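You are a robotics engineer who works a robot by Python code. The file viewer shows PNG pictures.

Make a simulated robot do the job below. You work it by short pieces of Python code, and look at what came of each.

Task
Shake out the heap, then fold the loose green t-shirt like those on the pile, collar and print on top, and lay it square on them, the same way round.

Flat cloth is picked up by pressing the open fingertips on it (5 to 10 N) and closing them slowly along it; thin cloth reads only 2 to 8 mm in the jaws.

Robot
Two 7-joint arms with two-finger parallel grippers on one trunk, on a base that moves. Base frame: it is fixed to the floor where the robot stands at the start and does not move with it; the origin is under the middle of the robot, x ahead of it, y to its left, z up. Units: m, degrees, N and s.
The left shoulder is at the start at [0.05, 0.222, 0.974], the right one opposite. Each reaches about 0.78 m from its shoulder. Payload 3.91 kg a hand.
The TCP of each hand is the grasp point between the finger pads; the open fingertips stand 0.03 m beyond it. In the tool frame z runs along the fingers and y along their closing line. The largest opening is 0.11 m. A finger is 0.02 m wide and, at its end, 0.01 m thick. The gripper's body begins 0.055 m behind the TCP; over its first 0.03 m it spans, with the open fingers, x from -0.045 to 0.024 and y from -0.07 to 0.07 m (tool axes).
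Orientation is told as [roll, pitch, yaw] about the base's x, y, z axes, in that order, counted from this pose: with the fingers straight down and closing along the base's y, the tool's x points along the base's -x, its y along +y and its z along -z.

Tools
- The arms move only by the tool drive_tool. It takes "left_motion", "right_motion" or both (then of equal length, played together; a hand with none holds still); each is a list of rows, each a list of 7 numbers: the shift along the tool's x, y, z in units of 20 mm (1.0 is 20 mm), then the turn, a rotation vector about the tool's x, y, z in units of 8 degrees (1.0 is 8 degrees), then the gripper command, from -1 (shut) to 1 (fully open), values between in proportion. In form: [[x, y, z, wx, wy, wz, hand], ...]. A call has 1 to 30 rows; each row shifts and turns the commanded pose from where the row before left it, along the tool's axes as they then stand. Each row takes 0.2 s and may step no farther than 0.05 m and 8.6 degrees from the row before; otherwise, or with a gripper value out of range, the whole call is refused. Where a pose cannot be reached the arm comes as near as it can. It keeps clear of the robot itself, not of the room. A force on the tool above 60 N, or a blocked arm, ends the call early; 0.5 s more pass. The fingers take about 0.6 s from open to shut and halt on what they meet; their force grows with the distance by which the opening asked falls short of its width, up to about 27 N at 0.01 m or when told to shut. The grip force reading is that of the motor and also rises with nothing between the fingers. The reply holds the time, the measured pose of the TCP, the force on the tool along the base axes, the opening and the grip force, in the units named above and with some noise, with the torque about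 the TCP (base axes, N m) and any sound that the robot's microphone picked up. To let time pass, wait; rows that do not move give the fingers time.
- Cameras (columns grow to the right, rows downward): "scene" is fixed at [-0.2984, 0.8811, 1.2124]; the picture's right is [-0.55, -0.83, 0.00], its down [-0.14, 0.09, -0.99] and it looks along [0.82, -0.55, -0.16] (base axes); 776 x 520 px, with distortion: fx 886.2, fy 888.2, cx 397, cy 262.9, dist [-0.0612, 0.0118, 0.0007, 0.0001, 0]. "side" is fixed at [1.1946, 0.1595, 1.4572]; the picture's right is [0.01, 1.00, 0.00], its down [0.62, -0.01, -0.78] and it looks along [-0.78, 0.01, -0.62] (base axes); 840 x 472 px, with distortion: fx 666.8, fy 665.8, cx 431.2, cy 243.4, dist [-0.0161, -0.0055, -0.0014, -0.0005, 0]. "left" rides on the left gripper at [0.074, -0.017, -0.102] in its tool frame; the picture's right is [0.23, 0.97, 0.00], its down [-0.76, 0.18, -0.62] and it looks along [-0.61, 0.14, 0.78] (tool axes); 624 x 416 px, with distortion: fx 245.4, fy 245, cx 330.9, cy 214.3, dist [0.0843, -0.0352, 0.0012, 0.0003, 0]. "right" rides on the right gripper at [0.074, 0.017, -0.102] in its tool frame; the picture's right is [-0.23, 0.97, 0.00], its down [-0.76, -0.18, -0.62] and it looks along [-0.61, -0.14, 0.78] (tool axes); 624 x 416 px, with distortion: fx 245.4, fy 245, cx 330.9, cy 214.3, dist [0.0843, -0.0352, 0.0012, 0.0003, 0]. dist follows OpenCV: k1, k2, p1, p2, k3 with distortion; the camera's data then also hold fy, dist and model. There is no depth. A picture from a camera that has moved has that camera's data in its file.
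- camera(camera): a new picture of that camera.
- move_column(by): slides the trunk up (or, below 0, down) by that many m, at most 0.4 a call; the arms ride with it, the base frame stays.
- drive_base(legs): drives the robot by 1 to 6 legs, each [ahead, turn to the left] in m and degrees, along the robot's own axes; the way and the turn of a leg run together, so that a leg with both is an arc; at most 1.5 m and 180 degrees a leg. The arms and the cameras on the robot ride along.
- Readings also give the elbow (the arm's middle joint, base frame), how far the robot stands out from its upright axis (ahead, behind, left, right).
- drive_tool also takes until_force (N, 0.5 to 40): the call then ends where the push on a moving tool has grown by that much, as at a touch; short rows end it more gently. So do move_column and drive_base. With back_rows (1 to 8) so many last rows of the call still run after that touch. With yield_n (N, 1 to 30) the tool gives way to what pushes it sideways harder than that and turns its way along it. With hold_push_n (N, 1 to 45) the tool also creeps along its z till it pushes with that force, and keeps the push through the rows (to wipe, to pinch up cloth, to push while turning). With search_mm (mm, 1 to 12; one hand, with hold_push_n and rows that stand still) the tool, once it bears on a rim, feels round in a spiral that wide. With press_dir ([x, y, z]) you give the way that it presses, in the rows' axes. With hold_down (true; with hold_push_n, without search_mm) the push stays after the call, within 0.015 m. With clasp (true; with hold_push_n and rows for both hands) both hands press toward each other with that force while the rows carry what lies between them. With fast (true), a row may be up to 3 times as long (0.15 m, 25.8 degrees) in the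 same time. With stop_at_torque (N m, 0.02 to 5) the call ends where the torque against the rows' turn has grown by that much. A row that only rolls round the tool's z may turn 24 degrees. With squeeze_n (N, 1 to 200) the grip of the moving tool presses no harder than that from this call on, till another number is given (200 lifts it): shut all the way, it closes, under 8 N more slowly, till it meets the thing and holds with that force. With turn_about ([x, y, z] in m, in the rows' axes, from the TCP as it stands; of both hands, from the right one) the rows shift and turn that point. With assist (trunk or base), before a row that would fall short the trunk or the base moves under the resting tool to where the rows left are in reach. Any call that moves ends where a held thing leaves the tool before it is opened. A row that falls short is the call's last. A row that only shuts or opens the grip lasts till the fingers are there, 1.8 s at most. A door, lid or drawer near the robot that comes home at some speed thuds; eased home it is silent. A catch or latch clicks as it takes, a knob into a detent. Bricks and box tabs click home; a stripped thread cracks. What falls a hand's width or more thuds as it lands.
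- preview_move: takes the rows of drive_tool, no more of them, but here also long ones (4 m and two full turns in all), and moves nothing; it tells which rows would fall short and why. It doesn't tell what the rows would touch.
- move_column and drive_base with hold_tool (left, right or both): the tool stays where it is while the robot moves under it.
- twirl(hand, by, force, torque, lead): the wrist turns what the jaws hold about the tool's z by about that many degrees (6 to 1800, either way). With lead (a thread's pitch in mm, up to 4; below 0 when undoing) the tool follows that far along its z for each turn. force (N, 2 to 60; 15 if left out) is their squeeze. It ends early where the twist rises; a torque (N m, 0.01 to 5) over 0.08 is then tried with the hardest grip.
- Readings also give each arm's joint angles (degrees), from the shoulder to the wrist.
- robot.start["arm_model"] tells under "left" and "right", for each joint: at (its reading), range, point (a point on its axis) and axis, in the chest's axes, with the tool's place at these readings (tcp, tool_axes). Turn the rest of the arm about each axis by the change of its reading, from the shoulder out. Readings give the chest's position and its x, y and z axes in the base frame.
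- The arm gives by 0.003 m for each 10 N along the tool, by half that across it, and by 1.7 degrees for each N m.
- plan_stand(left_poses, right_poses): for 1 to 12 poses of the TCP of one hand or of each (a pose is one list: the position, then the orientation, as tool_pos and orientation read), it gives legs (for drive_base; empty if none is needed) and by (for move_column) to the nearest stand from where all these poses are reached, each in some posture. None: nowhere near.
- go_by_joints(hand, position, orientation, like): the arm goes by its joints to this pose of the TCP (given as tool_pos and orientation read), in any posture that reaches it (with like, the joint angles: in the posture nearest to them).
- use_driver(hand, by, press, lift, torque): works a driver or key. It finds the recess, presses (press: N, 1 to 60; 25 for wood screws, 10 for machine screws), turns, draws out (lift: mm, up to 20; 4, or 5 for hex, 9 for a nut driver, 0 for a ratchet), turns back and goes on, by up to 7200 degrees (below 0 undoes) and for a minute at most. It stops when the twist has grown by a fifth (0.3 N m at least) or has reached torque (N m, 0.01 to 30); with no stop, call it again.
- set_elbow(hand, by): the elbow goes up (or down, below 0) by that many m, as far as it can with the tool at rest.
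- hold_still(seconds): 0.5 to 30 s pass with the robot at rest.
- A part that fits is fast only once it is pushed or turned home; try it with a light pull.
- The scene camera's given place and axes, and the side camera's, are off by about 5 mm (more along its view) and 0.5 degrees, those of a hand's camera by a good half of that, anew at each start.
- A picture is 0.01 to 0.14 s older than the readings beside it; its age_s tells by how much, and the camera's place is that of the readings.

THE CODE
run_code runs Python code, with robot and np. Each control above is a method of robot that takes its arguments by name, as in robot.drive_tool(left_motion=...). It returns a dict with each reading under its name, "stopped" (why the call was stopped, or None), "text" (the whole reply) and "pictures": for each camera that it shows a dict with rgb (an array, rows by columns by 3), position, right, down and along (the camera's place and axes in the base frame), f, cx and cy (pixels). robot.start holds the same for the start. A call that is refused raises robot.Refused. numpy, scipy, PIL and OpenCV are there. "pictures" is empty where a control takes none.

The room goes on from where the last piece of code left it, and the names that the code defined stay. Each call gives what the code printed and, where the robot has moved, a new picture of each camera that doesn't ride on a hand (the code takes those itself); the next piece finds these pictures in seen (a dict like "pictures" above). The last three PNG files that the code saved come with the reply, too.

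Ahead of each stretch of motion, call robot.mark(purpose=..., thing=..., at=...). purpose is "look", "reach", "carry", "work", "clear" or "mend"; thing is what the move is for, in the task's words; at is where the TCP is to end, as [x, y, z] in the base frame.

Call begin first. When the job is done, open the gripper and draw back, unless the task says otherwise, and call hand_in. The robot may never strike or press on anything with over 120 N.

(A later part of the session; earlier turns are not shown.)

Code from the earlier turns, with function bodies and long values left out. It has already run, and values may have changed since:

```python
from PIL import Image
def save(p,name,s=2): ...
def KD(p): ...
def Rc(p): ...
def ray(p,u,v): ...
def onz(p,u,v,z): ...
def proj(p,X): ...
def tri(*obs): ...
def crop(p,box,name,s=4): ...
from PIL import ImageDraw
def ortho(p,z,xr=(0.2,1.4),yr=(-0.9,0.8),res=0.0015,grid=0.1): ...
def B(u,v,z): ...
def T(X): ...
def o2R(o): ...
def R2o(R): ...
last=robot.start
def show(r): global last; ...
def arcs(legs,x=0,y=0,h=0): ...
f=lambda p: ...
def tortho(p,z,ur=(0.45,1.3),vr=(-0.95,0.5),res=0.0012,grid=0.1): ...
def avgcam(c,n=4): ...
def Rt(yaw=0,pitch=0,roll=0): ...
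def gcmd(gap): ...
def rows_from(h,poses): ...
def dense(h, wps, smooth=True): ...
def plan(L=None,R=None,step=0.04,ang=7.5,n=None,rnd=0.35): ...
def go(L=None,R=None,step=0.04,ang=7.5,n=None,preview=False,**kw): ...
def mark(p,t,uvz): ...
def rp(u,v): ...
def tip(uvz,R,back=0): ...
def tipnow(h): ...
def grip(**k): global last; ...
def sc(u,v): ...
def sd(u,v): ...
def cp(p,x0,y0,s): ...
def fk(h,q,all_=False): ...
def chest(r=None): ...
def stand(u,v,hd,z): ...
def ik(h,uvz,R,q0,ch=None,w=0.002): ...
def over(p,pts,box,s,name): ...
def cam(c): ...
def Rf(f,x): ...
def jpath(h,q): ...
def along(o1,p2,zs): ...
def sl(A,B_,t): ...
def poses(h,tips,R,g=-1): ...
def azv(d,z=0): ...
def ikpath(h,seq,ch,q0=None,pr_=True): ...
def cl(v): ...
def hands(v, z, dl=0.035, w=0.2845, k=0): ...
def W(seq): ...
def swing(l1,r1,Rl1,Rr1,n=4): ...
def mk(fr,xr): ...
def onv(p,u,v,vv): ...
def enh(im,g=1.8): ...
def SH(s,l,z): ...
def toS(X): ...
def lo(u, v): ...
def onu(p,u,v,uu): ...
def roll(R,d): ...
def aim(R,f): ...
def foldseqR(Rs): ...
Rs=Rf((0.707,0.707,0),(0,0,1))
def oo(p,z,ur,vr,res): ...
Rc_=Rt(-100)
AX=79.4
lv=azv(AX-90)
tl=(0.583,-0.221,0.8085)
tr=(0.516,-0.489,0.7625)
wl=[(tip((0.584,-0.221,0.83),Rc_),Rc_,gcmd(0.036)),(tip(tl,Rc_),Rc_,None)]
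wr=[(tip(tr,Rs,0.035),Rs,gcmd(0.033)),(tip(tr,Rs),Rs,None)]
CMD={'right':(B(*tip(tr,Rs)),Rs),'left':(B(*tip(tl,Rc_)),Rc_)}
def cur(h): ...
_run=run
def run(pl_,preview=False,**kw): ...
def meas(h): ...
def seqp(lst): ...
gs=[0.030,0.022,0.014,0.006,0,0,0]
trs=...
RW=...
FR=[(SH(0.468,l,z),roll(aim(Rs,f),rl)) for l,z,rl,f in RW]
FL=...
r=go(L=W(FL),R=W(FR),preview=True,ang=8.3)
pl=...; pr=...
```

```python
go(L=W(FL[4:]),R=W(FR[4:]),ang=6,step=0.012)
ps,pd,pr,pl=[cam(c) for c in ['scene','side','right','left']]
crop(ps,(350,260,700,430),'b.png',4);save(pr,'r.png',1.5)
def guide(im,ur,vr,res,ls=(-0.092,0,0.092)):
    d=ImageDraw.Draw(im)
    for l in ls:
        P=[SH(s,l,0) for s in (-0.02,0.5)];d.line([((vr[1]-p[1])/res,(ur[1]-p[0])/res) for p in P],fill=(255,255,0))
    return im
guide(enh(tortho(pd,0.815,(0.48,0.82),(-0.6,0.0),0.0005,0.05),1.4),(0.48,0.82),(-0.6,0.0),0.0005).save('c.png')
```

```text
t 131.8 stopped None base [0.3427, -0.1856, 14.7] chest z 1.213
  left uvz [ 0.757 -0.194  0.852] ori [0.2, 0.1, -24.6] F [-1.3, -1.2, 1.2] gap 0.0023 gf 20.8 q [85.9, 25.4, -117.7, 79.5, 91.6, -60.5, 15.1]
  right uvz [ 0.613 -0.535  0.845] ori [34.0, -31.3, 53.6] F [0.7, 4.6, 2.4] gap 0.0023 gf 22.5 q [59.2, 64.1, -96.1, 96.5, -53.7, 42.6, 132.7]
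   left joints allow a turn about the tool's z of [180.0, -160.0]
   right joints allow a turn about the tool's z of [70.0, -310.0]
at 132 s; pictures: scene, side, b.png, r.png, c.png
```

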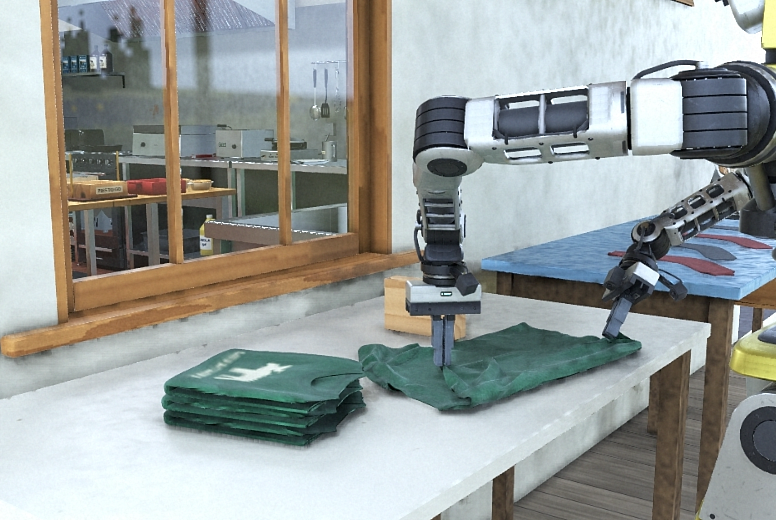

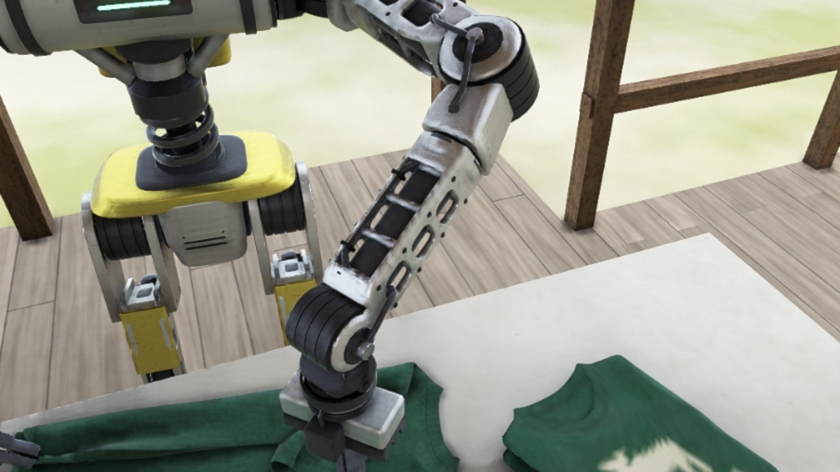

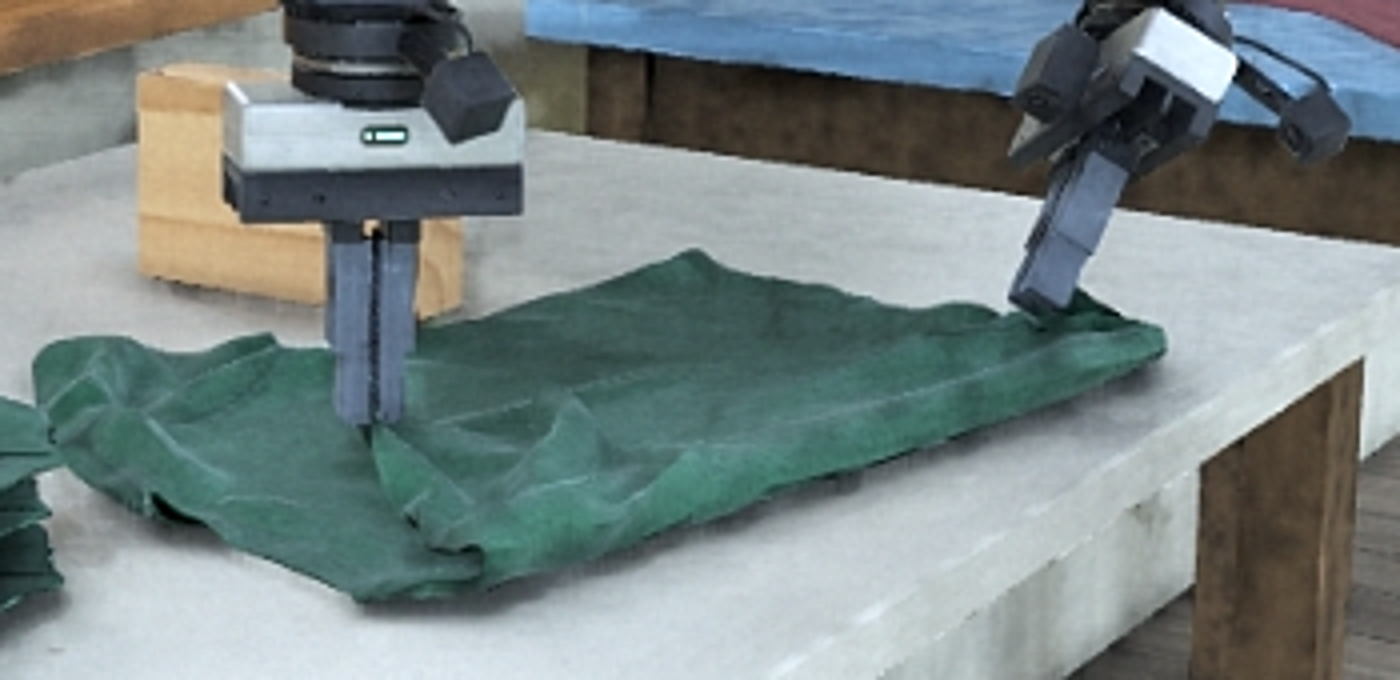

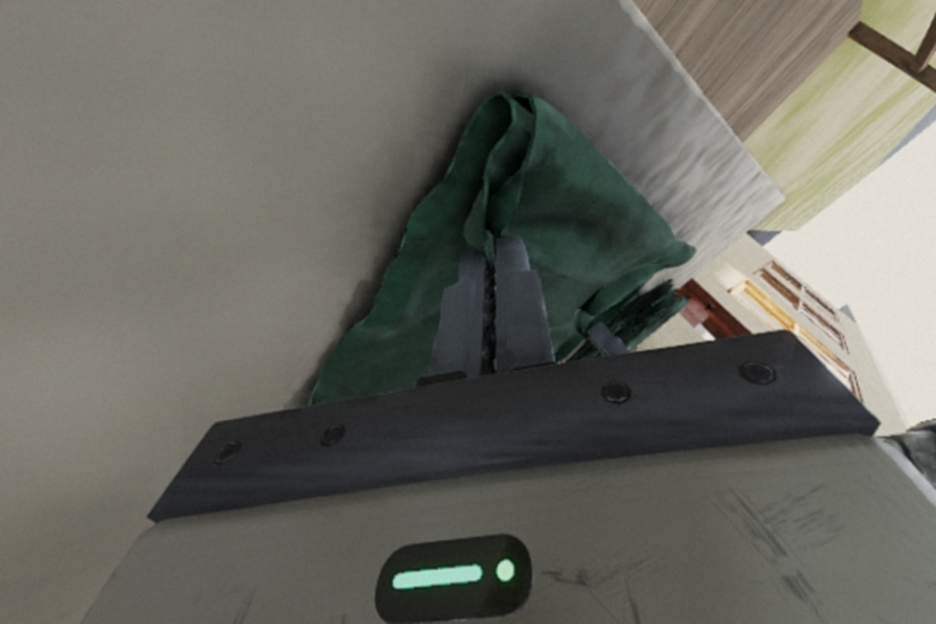

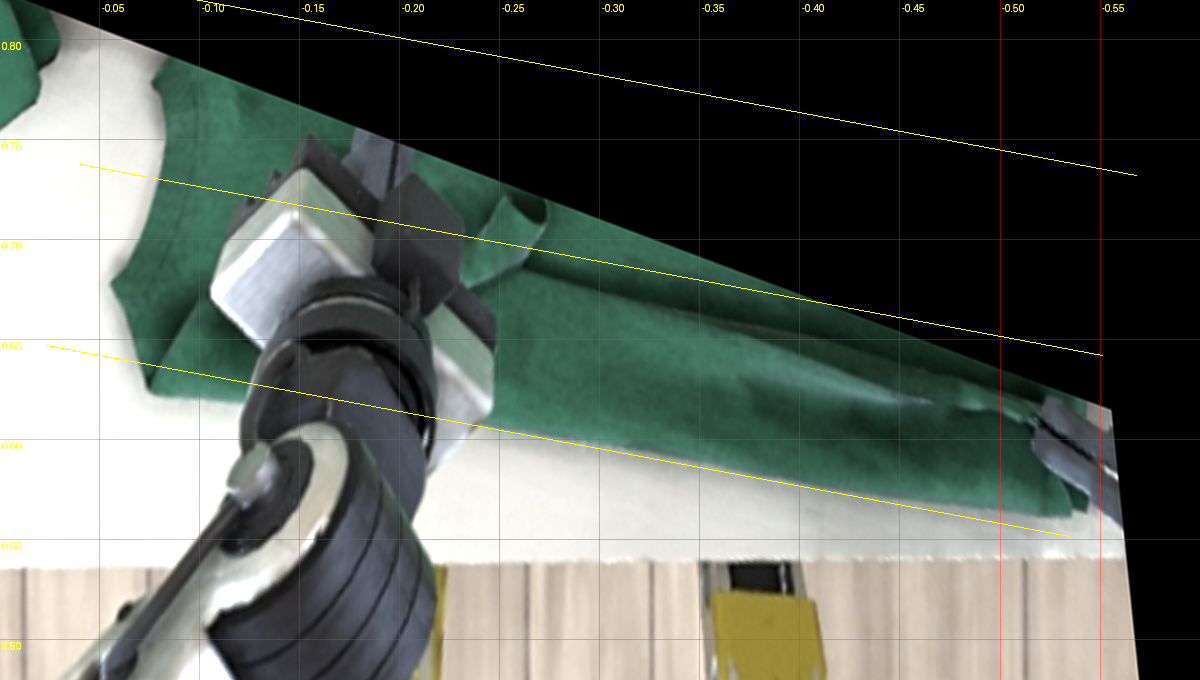

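```python
Rl_,Rr_=FL[-1][1],FR[-1][1]
go(L=W([(SH(0.133,0.066,0.818),Rl_)]),R=W([(SH(0.468,-0.035,0.820),Rr_)]),n=3)
pd=cam('side');guide(enh(tortho(pd,0.815,(0.48,0.82),(-0.6,0.0),0.0005,0.05),1.4),(0.48,0.82),(-0.6,0.0),0.0005).save('a.png')
mark('clear','green t-shirt',SH(0.13,0.08,0.95))
g=gcmd(0.016)
run({'left':seqp([(SH(0.133,0.066,0.818),Rl_,g),(SH(0.133,0.068,0.819),Rl_,gcmd(0.022)),(SH(0.133,0.072,0.83),Rl_,gcmd(0.025)),(SH(0.133,0.078,0.85),Rl_,gcmd(0.03)),(SH(0.133,0.085,0.88),Rl_,gcmd(0.04))]),
     'right':seqp([(SH(0.468,-0.035,0.822),Rr_,g),(SH(0.470,-0.035,0.823),Rr_,g),(SH(0.485,-0.034,0.824),Rr_,g),(SH(0.505,-0.033,0.83),Rr_,g),(SH(0.515,-0.03,0.85),Rr_,gcmd(0.03))])})
ps,pd,pr,pl=[cam(c) for c in ['scene','side','right','left']]
crop(ps,(350,260,700,430),'b.png',4);save(pr,'r.png',1.5)
```

```text
t 132.9 stopped None base [0.3427, -0.1856, 14.7] chest z 1.213
  left uvz [ 0.774 -0.202  0.848] ori [0.2, 0.1, -24.6] F [0.0, 2.1, 0.6] gap 0.0023 gf 20.9 q [84.3, 22.3, -116.3, 73.0, 93.2, -61.4, 11.6]
  right uvz [ 0.612 -0.535  0.841] ori [34.0, -31.3, 53.6] F [0.7, 5.1, 2.2] gap 0.0023 gf 22.6 q [58.6, 63.9, -96.1, 96.1, -53.6, 42.3, 132.1]
   left joints allow a turn about the tool's z of [180.0, -160.0]
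   right joints allow a turn about the tool's z of [70.0, -310.0]
t 134.4 stopped None base [0.3426, -0.1856, 14.7] chest z 1.2124
  left uvz [ 0.792 -0.206  0.91 ] ori [0.1, 0.1, -24.8] F [0.2, -0.4, 0.9] gap 0.0403 gf 0.0 q [91.0, 22.6, -114.5, 73.2, 98.2, -67.3, 9.1]
  right uvz [ 0.608 -0.582  0.871] ori [33.9, -31.3, 53.6] F [0.7, 5.1, 1.1] gap 0.0304 gf 0.1 q [60.4, 70.7, -93.5, 95.9, -50.3, 49.9, 128.1]
   left joints allow a turn about the tool's z of [180.0, -160.0]
   right joints allow a turn about the tool's z of [50.0, -310.0]
at 134 s; pictures: scene, side, a.png, b.png, r.png
```

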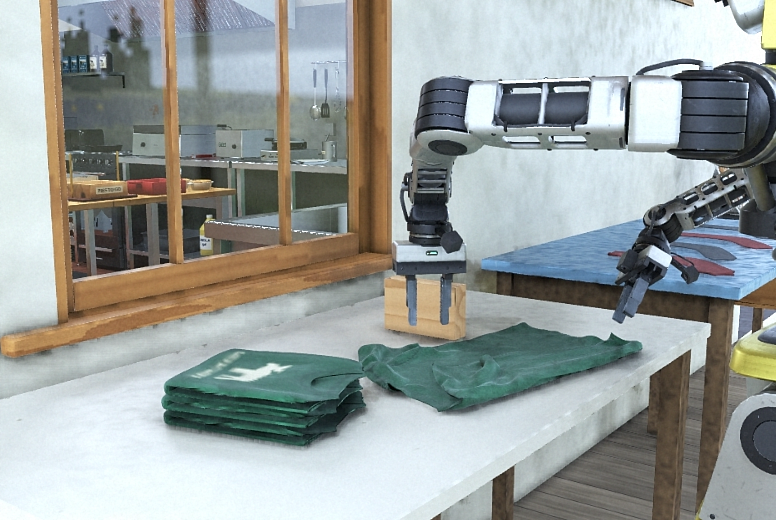

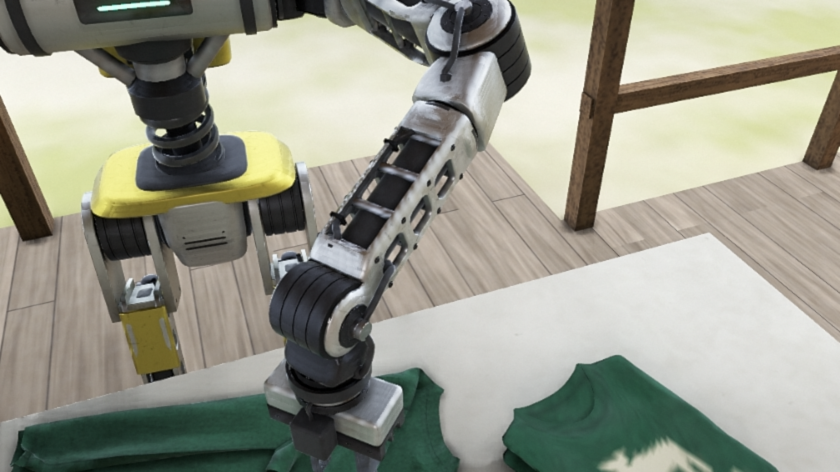

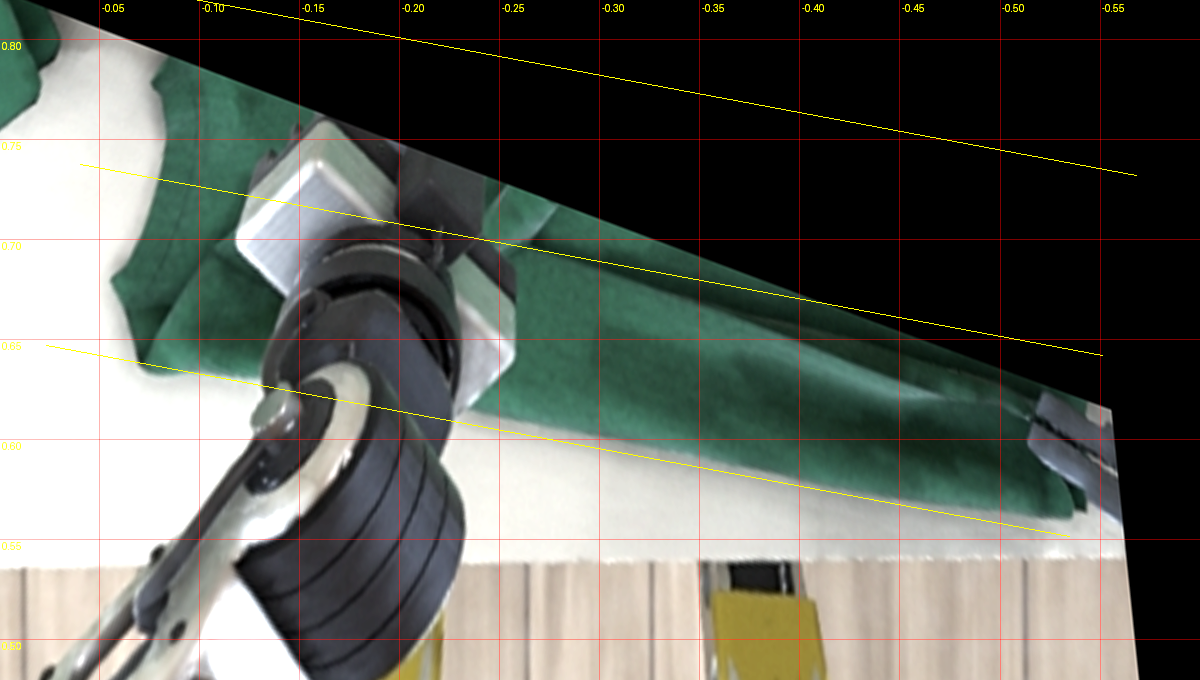

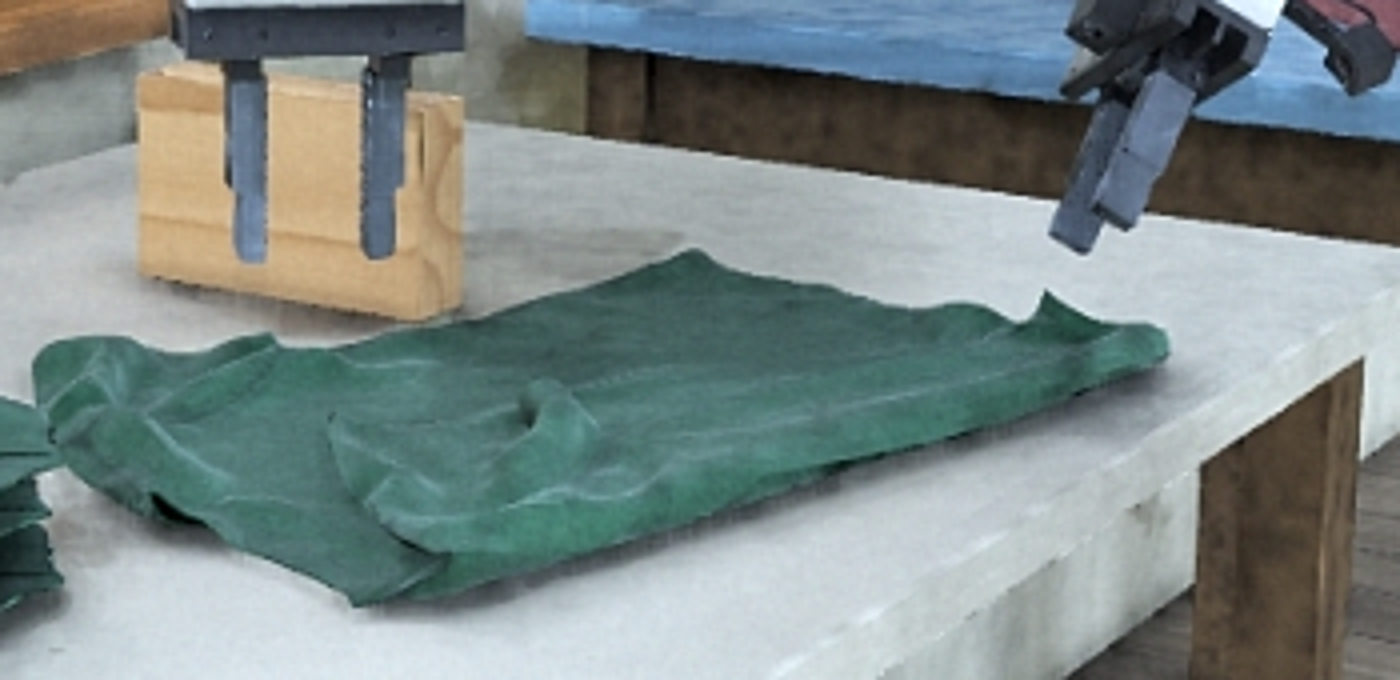

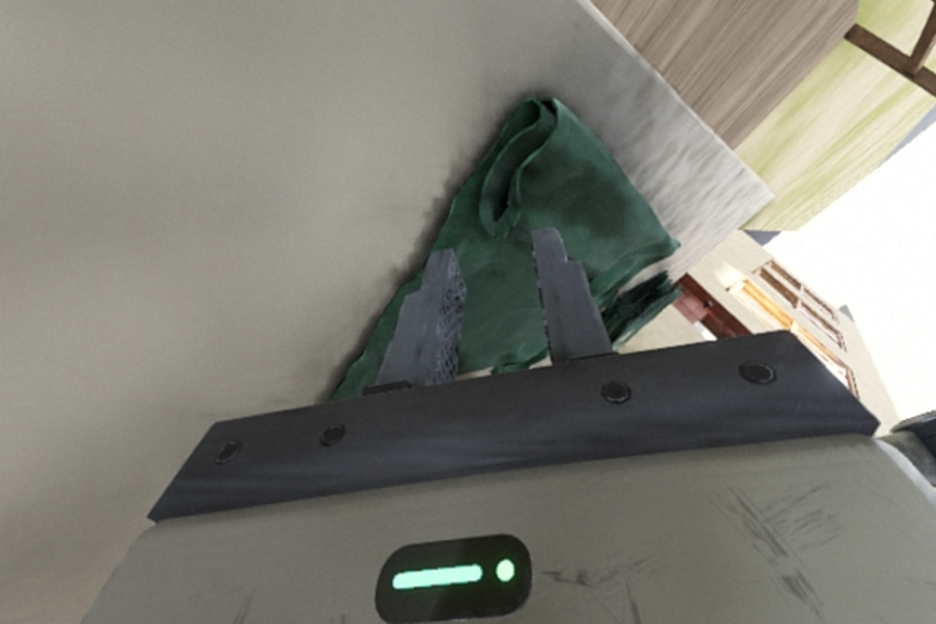

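```python
Rfl=Rt(-30,-22);Rfr=Rt(79.4)
c_,C_=chest();ch=(c_-[0,0,0.10],C_)
ikpath('left',[((0.93,-0.22,0.92),Rfl),((0.94,-0.225,0.815),Rfl)],ch);ikpath('right',[((0.80,-0.545,0.88),Rfr),((0.80,-0.545,0.803),Rfr)],ch)
wl=W([((0.85,-0.205,1.0),Rt(-35,-12))]);wr=W([((0.70,-0.56,0.97),sl(Rr_,Rfr,0.7))])
mark('reach','far sleeve and hem corner of the green t-shirt',(0.80,-0.545,0.83))
wl=W([((0.87,-0.21,1.03),Rfl)]);wr=W([((0.76,-0.55,0.99),Rfr)])
r=go(L=wl,R=wr,preview=True)
```

```text
left [ 0.93 -0.22  0.92] [  98.   20. -105.   54.  100.  -63.    9.] 0.0 0.0 [ 0.62  -0.017  1.147]
left [ 0.94  -0.225  0.815] [  86.   15. -106.   44.   98.  -54.    5.] 0.0 0.0 [ 0.625 -0.044  1.088]
right [ 0.8   -0.545  0.88 ] [  97.   30. -106.   67.  -79.   81.  131.] 0.0 0.0 [ 0.543 -0.671  1.14 ]
right [ 0.8   -0.545  0.803] [  89.   28. -108.   63.  -82.   73.  130.] 0.0 0.0 [ 0.549 -0.663  1.103]
every row is in reach
at 134 s; pictures: scene, side
```

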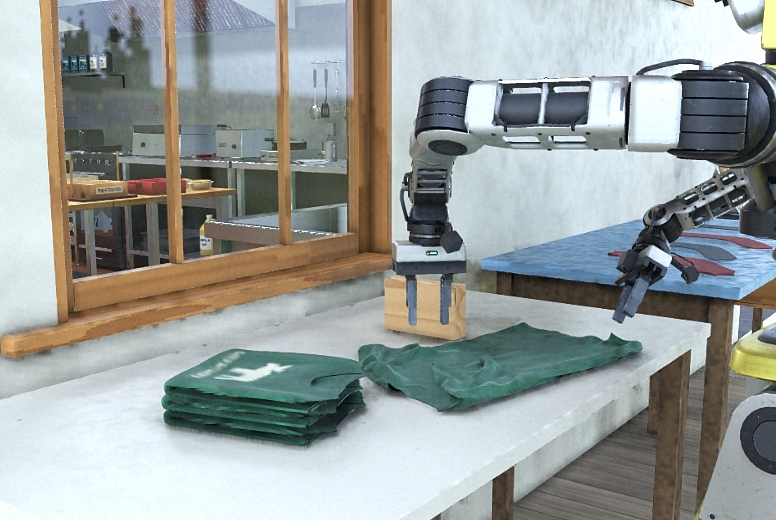

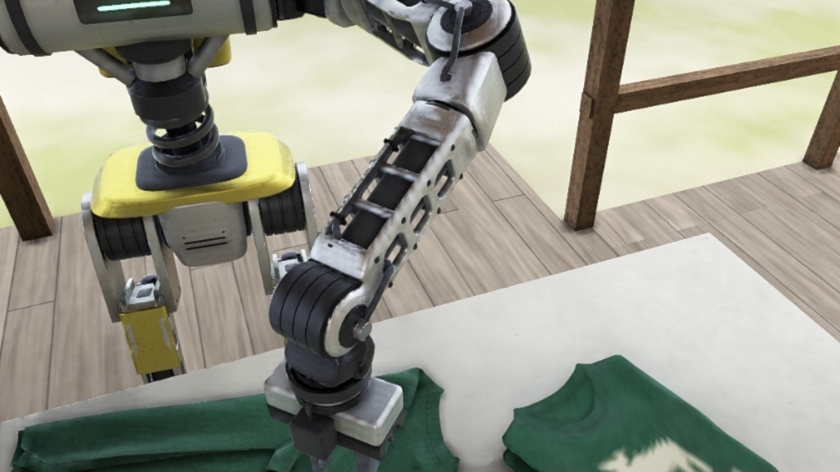

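```python
wl=[(tip((0.885,-0.20,1.02),Rfl),Rfl,gcmd(0.05))];wr=[(tip((0.78,-0.55,0.99),Rfr),Rfr,gcmd(0.05))]
r=go(L=wl,R=wr,preview=True)
if 'every row' in r['text']:
    go(L=wl,R=wr)
    plE,prE=avgcam('left',3),avgcam('right',3)
    show(robot.move_column(by=-0.10));CMD.clear()
    plF,prF,psF=avgcam('left',3),avgcam('right',3),avgcam('scene',3)
    enh(tortho(plF,0.815,(0.78,1.02),(-0.36,-0.06),0.00025,0.025),1.3).save('a.png')
    guide(enh(tortho(prE,0.81,(0.5,0.95),(-0.65,-0.15),0.0005,0.05),1.3),(0.5,0.95),(-0.65,-0.15),0.0005).save('b.png')
    enh(tortho(plE,0.815,(0.78,1.02),(-0.36,-0.06),0.00025,0.025),1.3).save('c.png')
```

```text
every row is in reach
t 136.4 stopped None base [0.3426, -0.1856, 14.7] chest z 1.2141
  left uvz [ 0.875 -0.193  1.049] ori [0.3, -22.0, -9.7] F [0.3, 1.2, 0.3] gap 0.0504 gf 0.1 q [101.6, 30.4, -107.4, 74.4, 95.3, -61.0, 19.5]
  right uvz [ 0.78  -0.549  1.02 ] ori [0.0, 0.3, 99.8] F [0.3, -0.5, 0.1] gap 0.0504 gf 0.1 q [94.3, 34.4, -98.1, 73.8, -85.2, 85.8, 134.0]
   left joints allow a turn about the tool's z of [190.0, -150.0]
   right joints allow a turn about the tool's z of [40.0, -300.0]
t 138.1 stopped None base [0.3426, -0.1856, 14.7] chest z 1.1151
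  left uvz [ 0.875 -0.194  0.949] ori [0.3, -22.0, -9.8] F [1.0, 1.5, 0.9] gap 0.0504 gf 0.0 q [101.7, 30.2, -107.8, 74.3, 95.5, -60.7, 19.4]
  right uvz [ 0.78  -0.549  0.921] ori [-0.1, 0.2, 99.8] F [-0.1, 1.1, -0.2] gap 0.0504 gf 0.1 q [94.1, 34.5, -97.9, 73.9, -85.4, 85.7, 134.2]
at 138 s; pictures: scene, side, a.png, b.png, c.png
```

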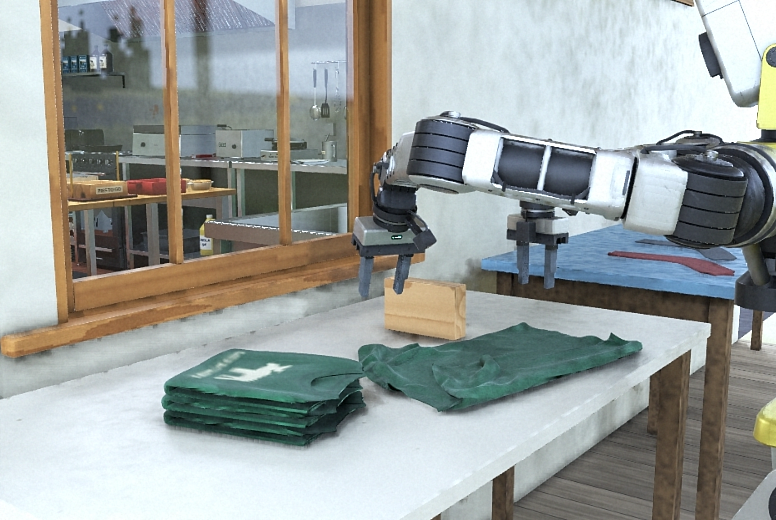

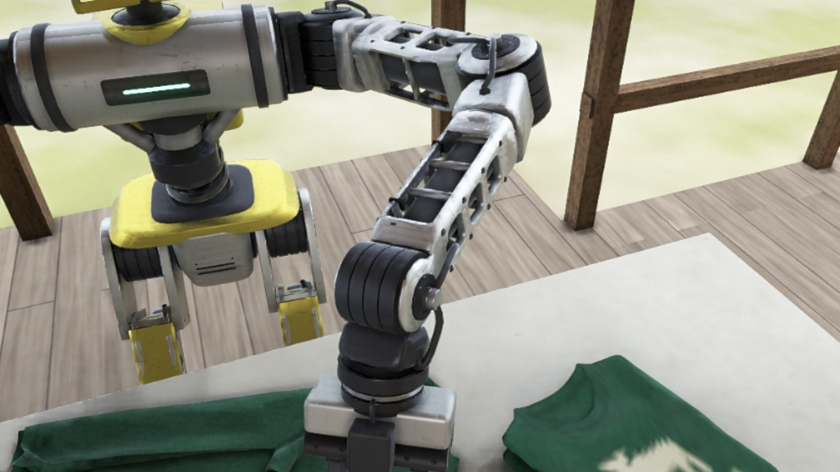

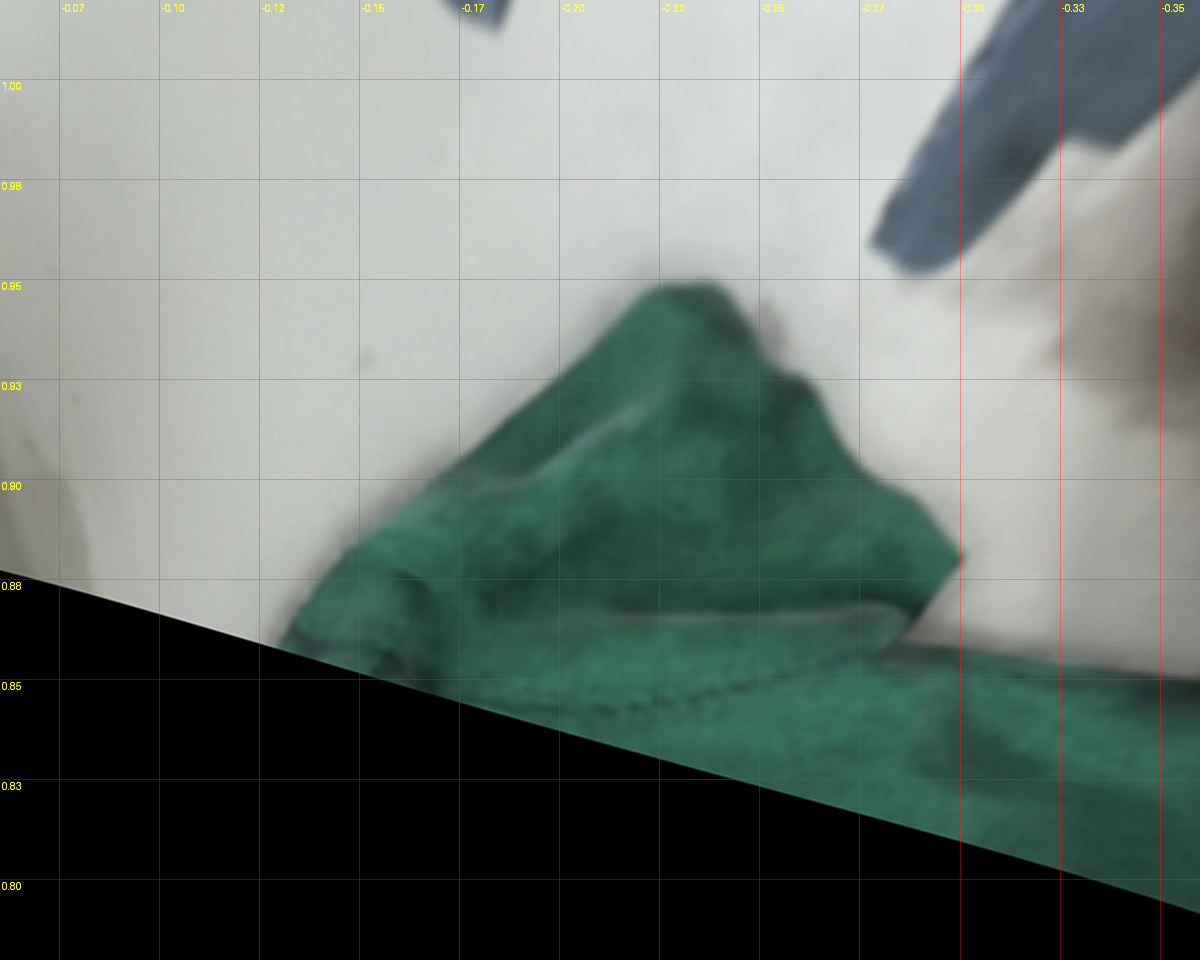

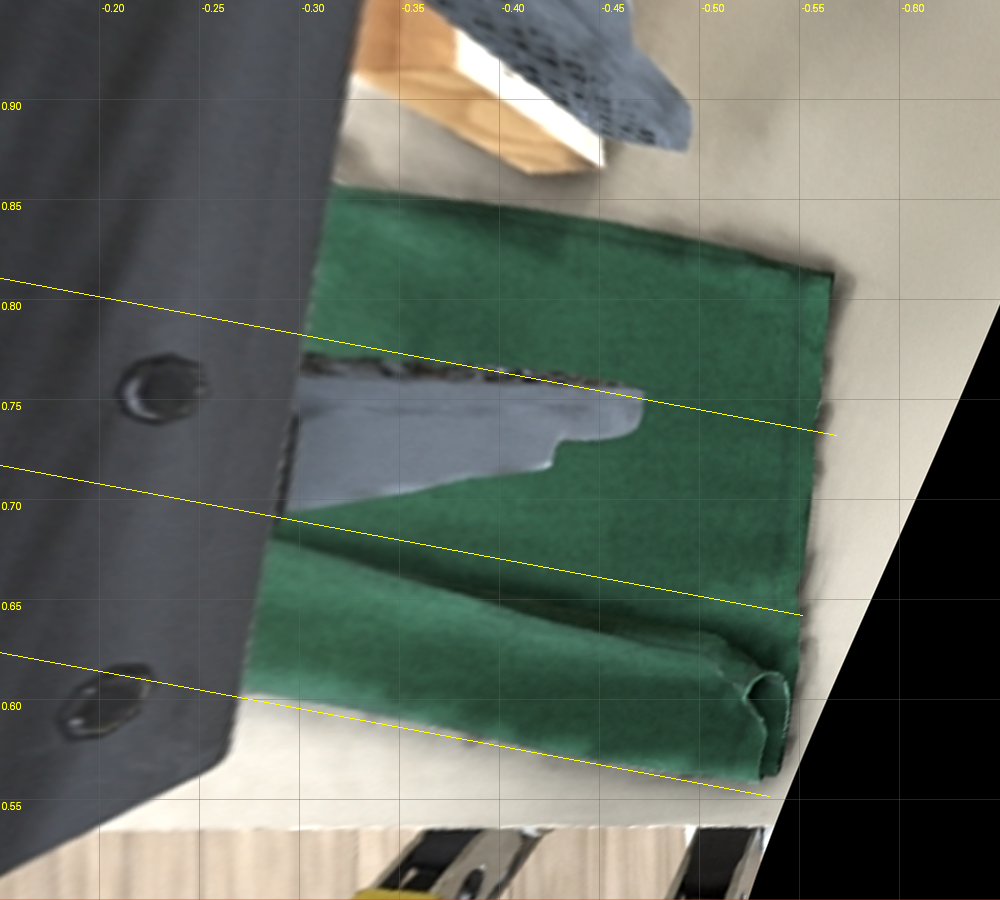

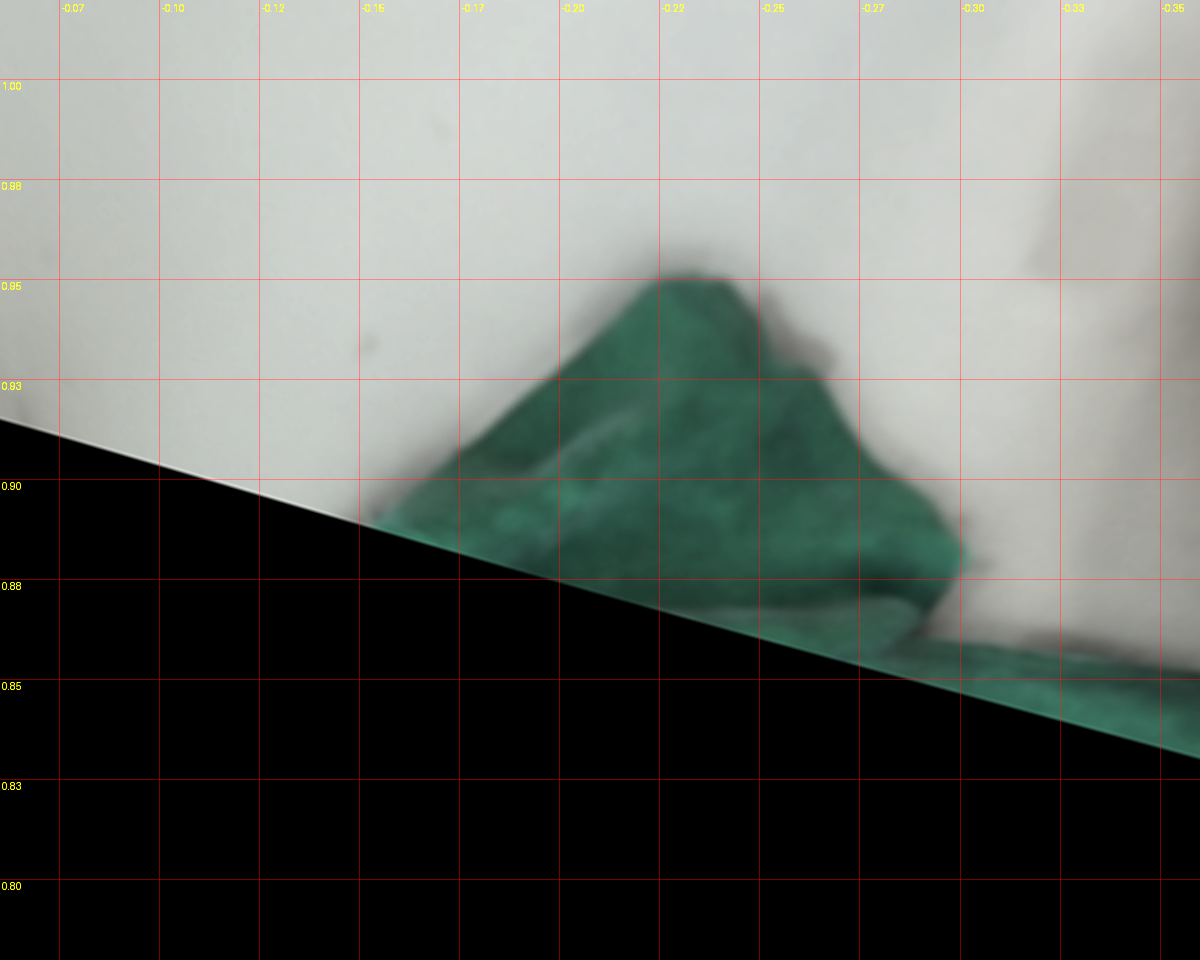

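```python
e1=oo(plE,0.815,(0.78,1.02),(-0.36,-0.06),0.00025);f1=oo(plF,0.815,(0.78,1.02),(-0.36,-0.06),0.00025)
Rfl=Rf((0.36,-0.12,-0.92),azv(138));tl=(0.935,-0.224,0.8075);tr=(0.802,-0.549,0.8035)
wl=[(tip(tl,Rfl,0.04),Rfl,gcmd(0.042)),(tip(tl,Rfl),Rfl,None)]
wr=[(tip(tr,Rfr,0.035),Rfr,gcmd(0.038)),(tip(tr,Rfr),Rfr,None)]
r=go(L=wl,R=wr,preview=True,step=0.02)
if 'every row' in r['text']:
    go(L=wl,R=wr,step=0.02)
    print(meas('left'),meas('right'))
    pr,pl=[avgcam(c,2) for c in ['right','left']]
    over(pr,[],(180,60,440,240),5,'r.png');over(pl,[],(200,60,460,240),5,'l.png')
```

```text
every row is in reach
t 140.2 stopped None base [0.3427, -0.1856, 14.7] chest z 1.1151
  left uvz [ 0.923 -0.22   0.838] ori [9.7, -20.3, -25.4] F [0.6, 1.6, 5.9] gap 0.0432 gf 0.2 q [86.1, 15.3, -107.2, 49.0, 90.4, -52.9, -1.5]
  right uvz [ 0.802 -0.549  0.833] ori [0.1, 0.2, 99.3] F [1.1, 1.1, 2.1] gap 0.0383 gf 0.0 q [84.7, 28.5, -99.7, 62.1, -88.6, 77.2, 129.5]
   left joints allow a turn about the tool's z of [170.0, -170.0]
   right joints allow a turn about the tool's z of [40.0, -300.0]
[ 0.934 -0.224  0.81 ] [ 0.802 -0.549  0.803]
at 140 s; pictures: scene, side, r.png, l.png
```

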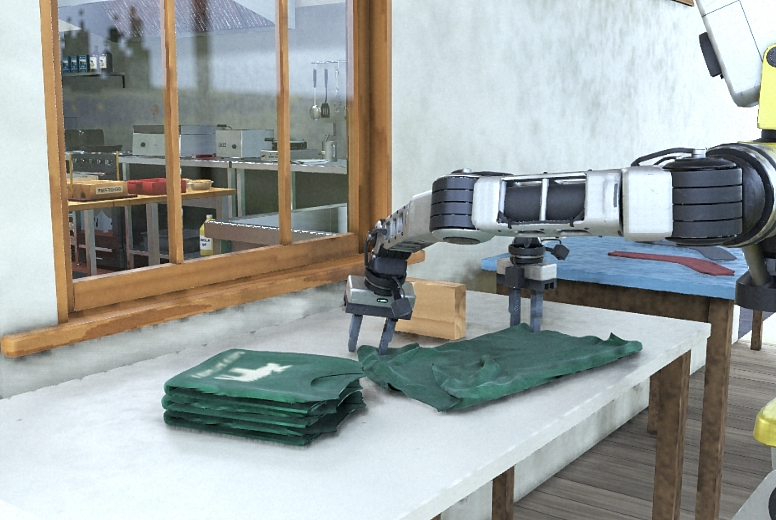

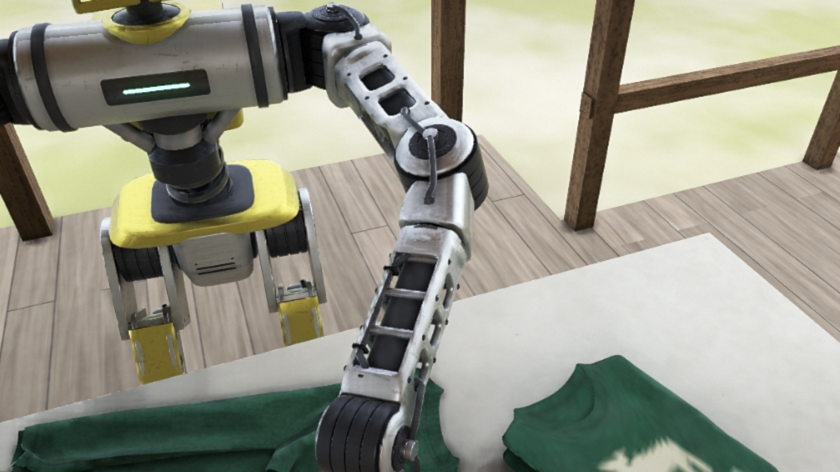

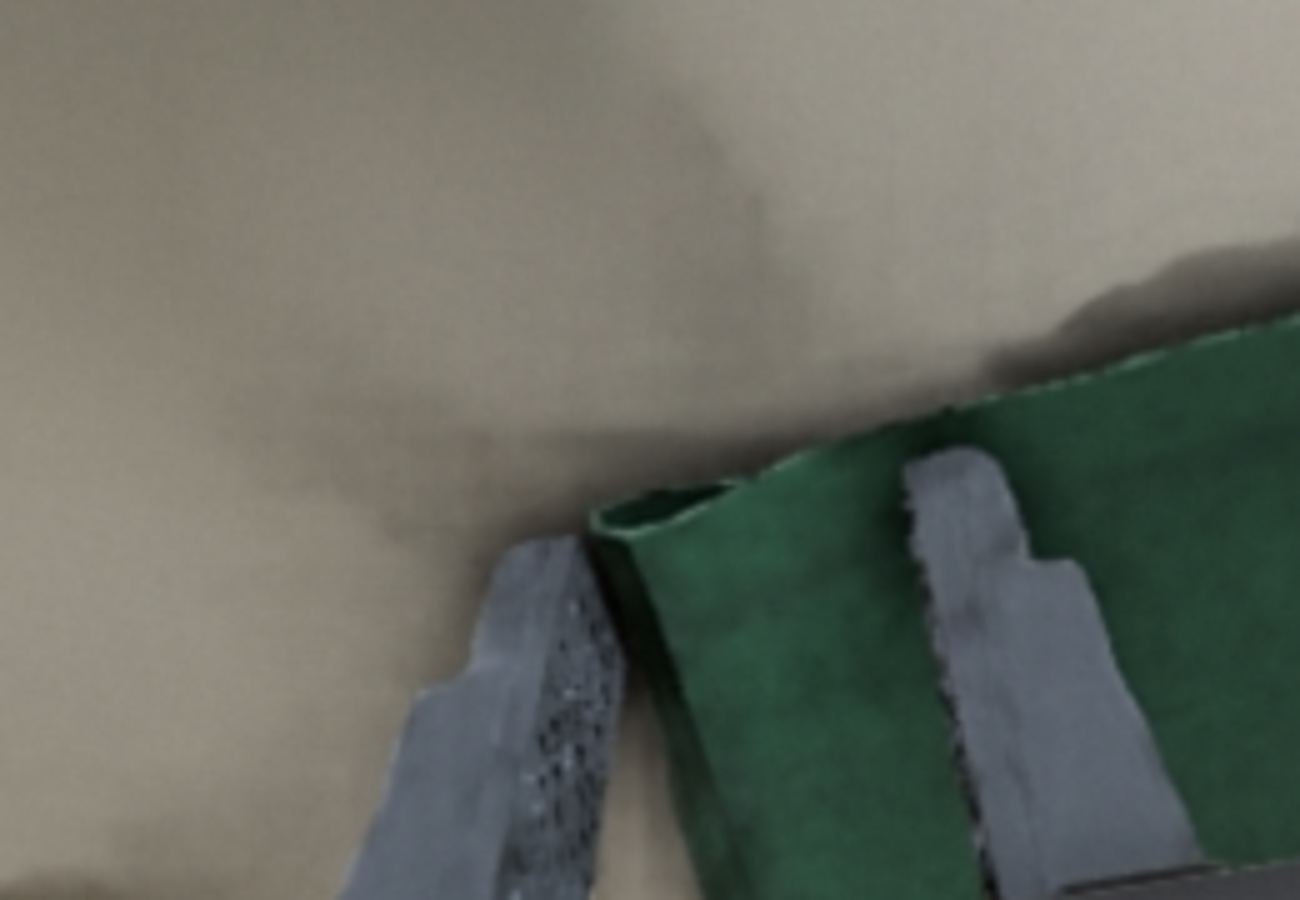

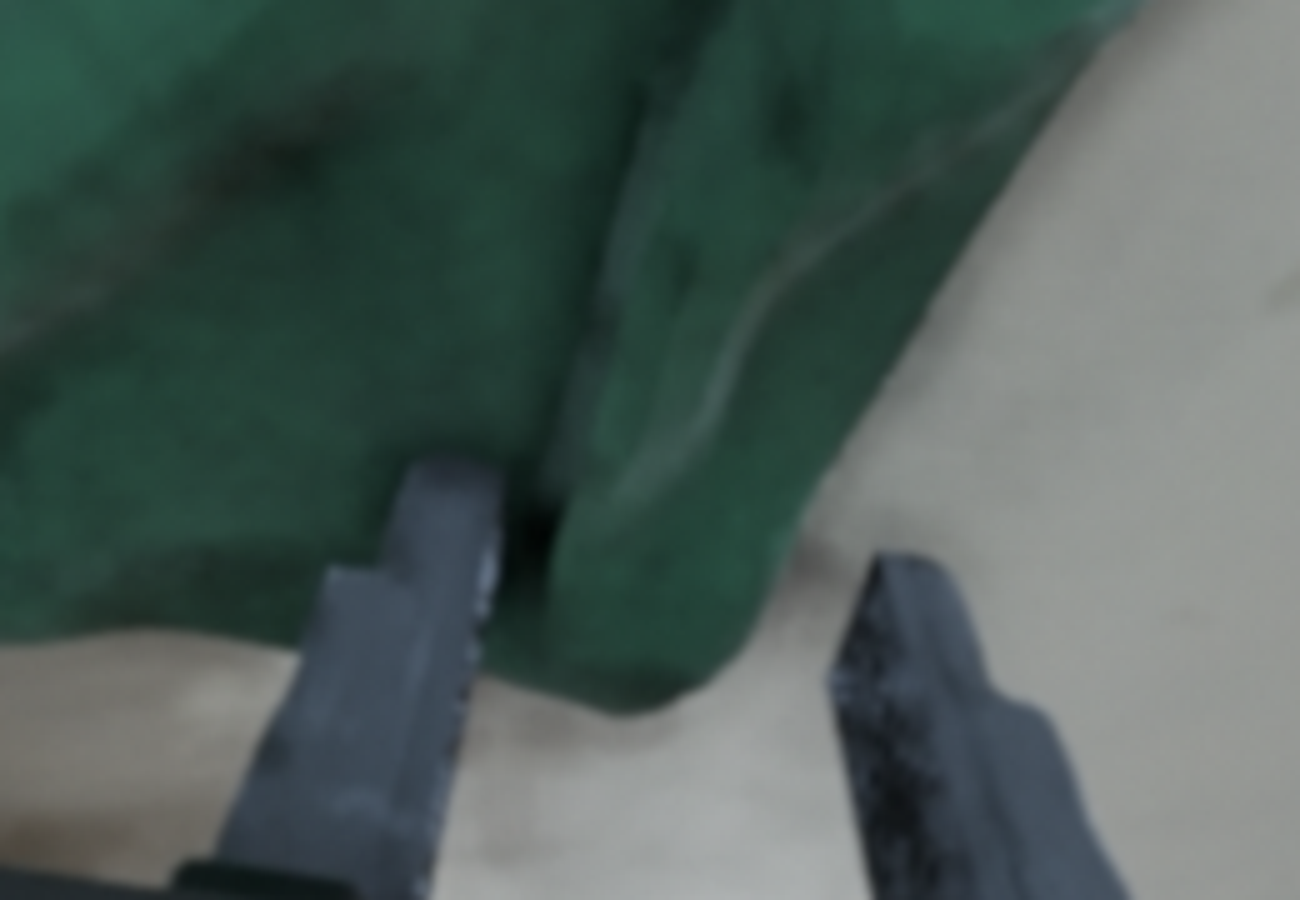

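```python
gs=[0.033,0.025,0.017,0.009,0,0,0]
run({'left':seqp([(tl,Rfl,gcmd(g)) for g in gs]),'right':seqp([(np.array(tr)+lv*0.002*min(i,2),Rfr,gcmd(g)) for i,g in enumerate(gs)])})
pr,pl=[avgcam(c,2) for c in ['right','left']]
over(pr,[],(180,60,440,240),5,'r.png');over(pl,[],(200,60,460,240),5,'l.png')
print(toS(meas('left')),toS(meas('right')))
```

```text
t 152.0 stopped None base [0.3427, -0.1856, 14.7] chest z 1.1136
  left uvz [ 0.923 -0.22   0.835] ori [10.0, -19.9, -25.2] F [1.2, -0.4, 2.7] gap 0.002 gf 26.7 q [87.3, 14.6, -110.3, 48.8, 92.7, -52.0, -1.1]
  right uvz [ 0.806 -0.55   0.833] ori [0.3, 0.0, 99.3] F [1.8, 2.0, 4.8] gap 0.0068 gf 3.8 q [84.6, 27.8, -99.4, 60.2, -88.1, 77.6, 128.2]
   left_mean force [1.28, -0.37, 2.8]
   right_mean force [1.78, 2.05, 4.72]
   left joints allow a turn about the tool's z of [170.0, -170.0]
   right joints allow a turn about the tool's z of [40.0, -300.0]
[0.124 0.227 0.807] [0.469 0.161 0.803]
at 152 s; pictures: scene, side, r.png, l.png
```

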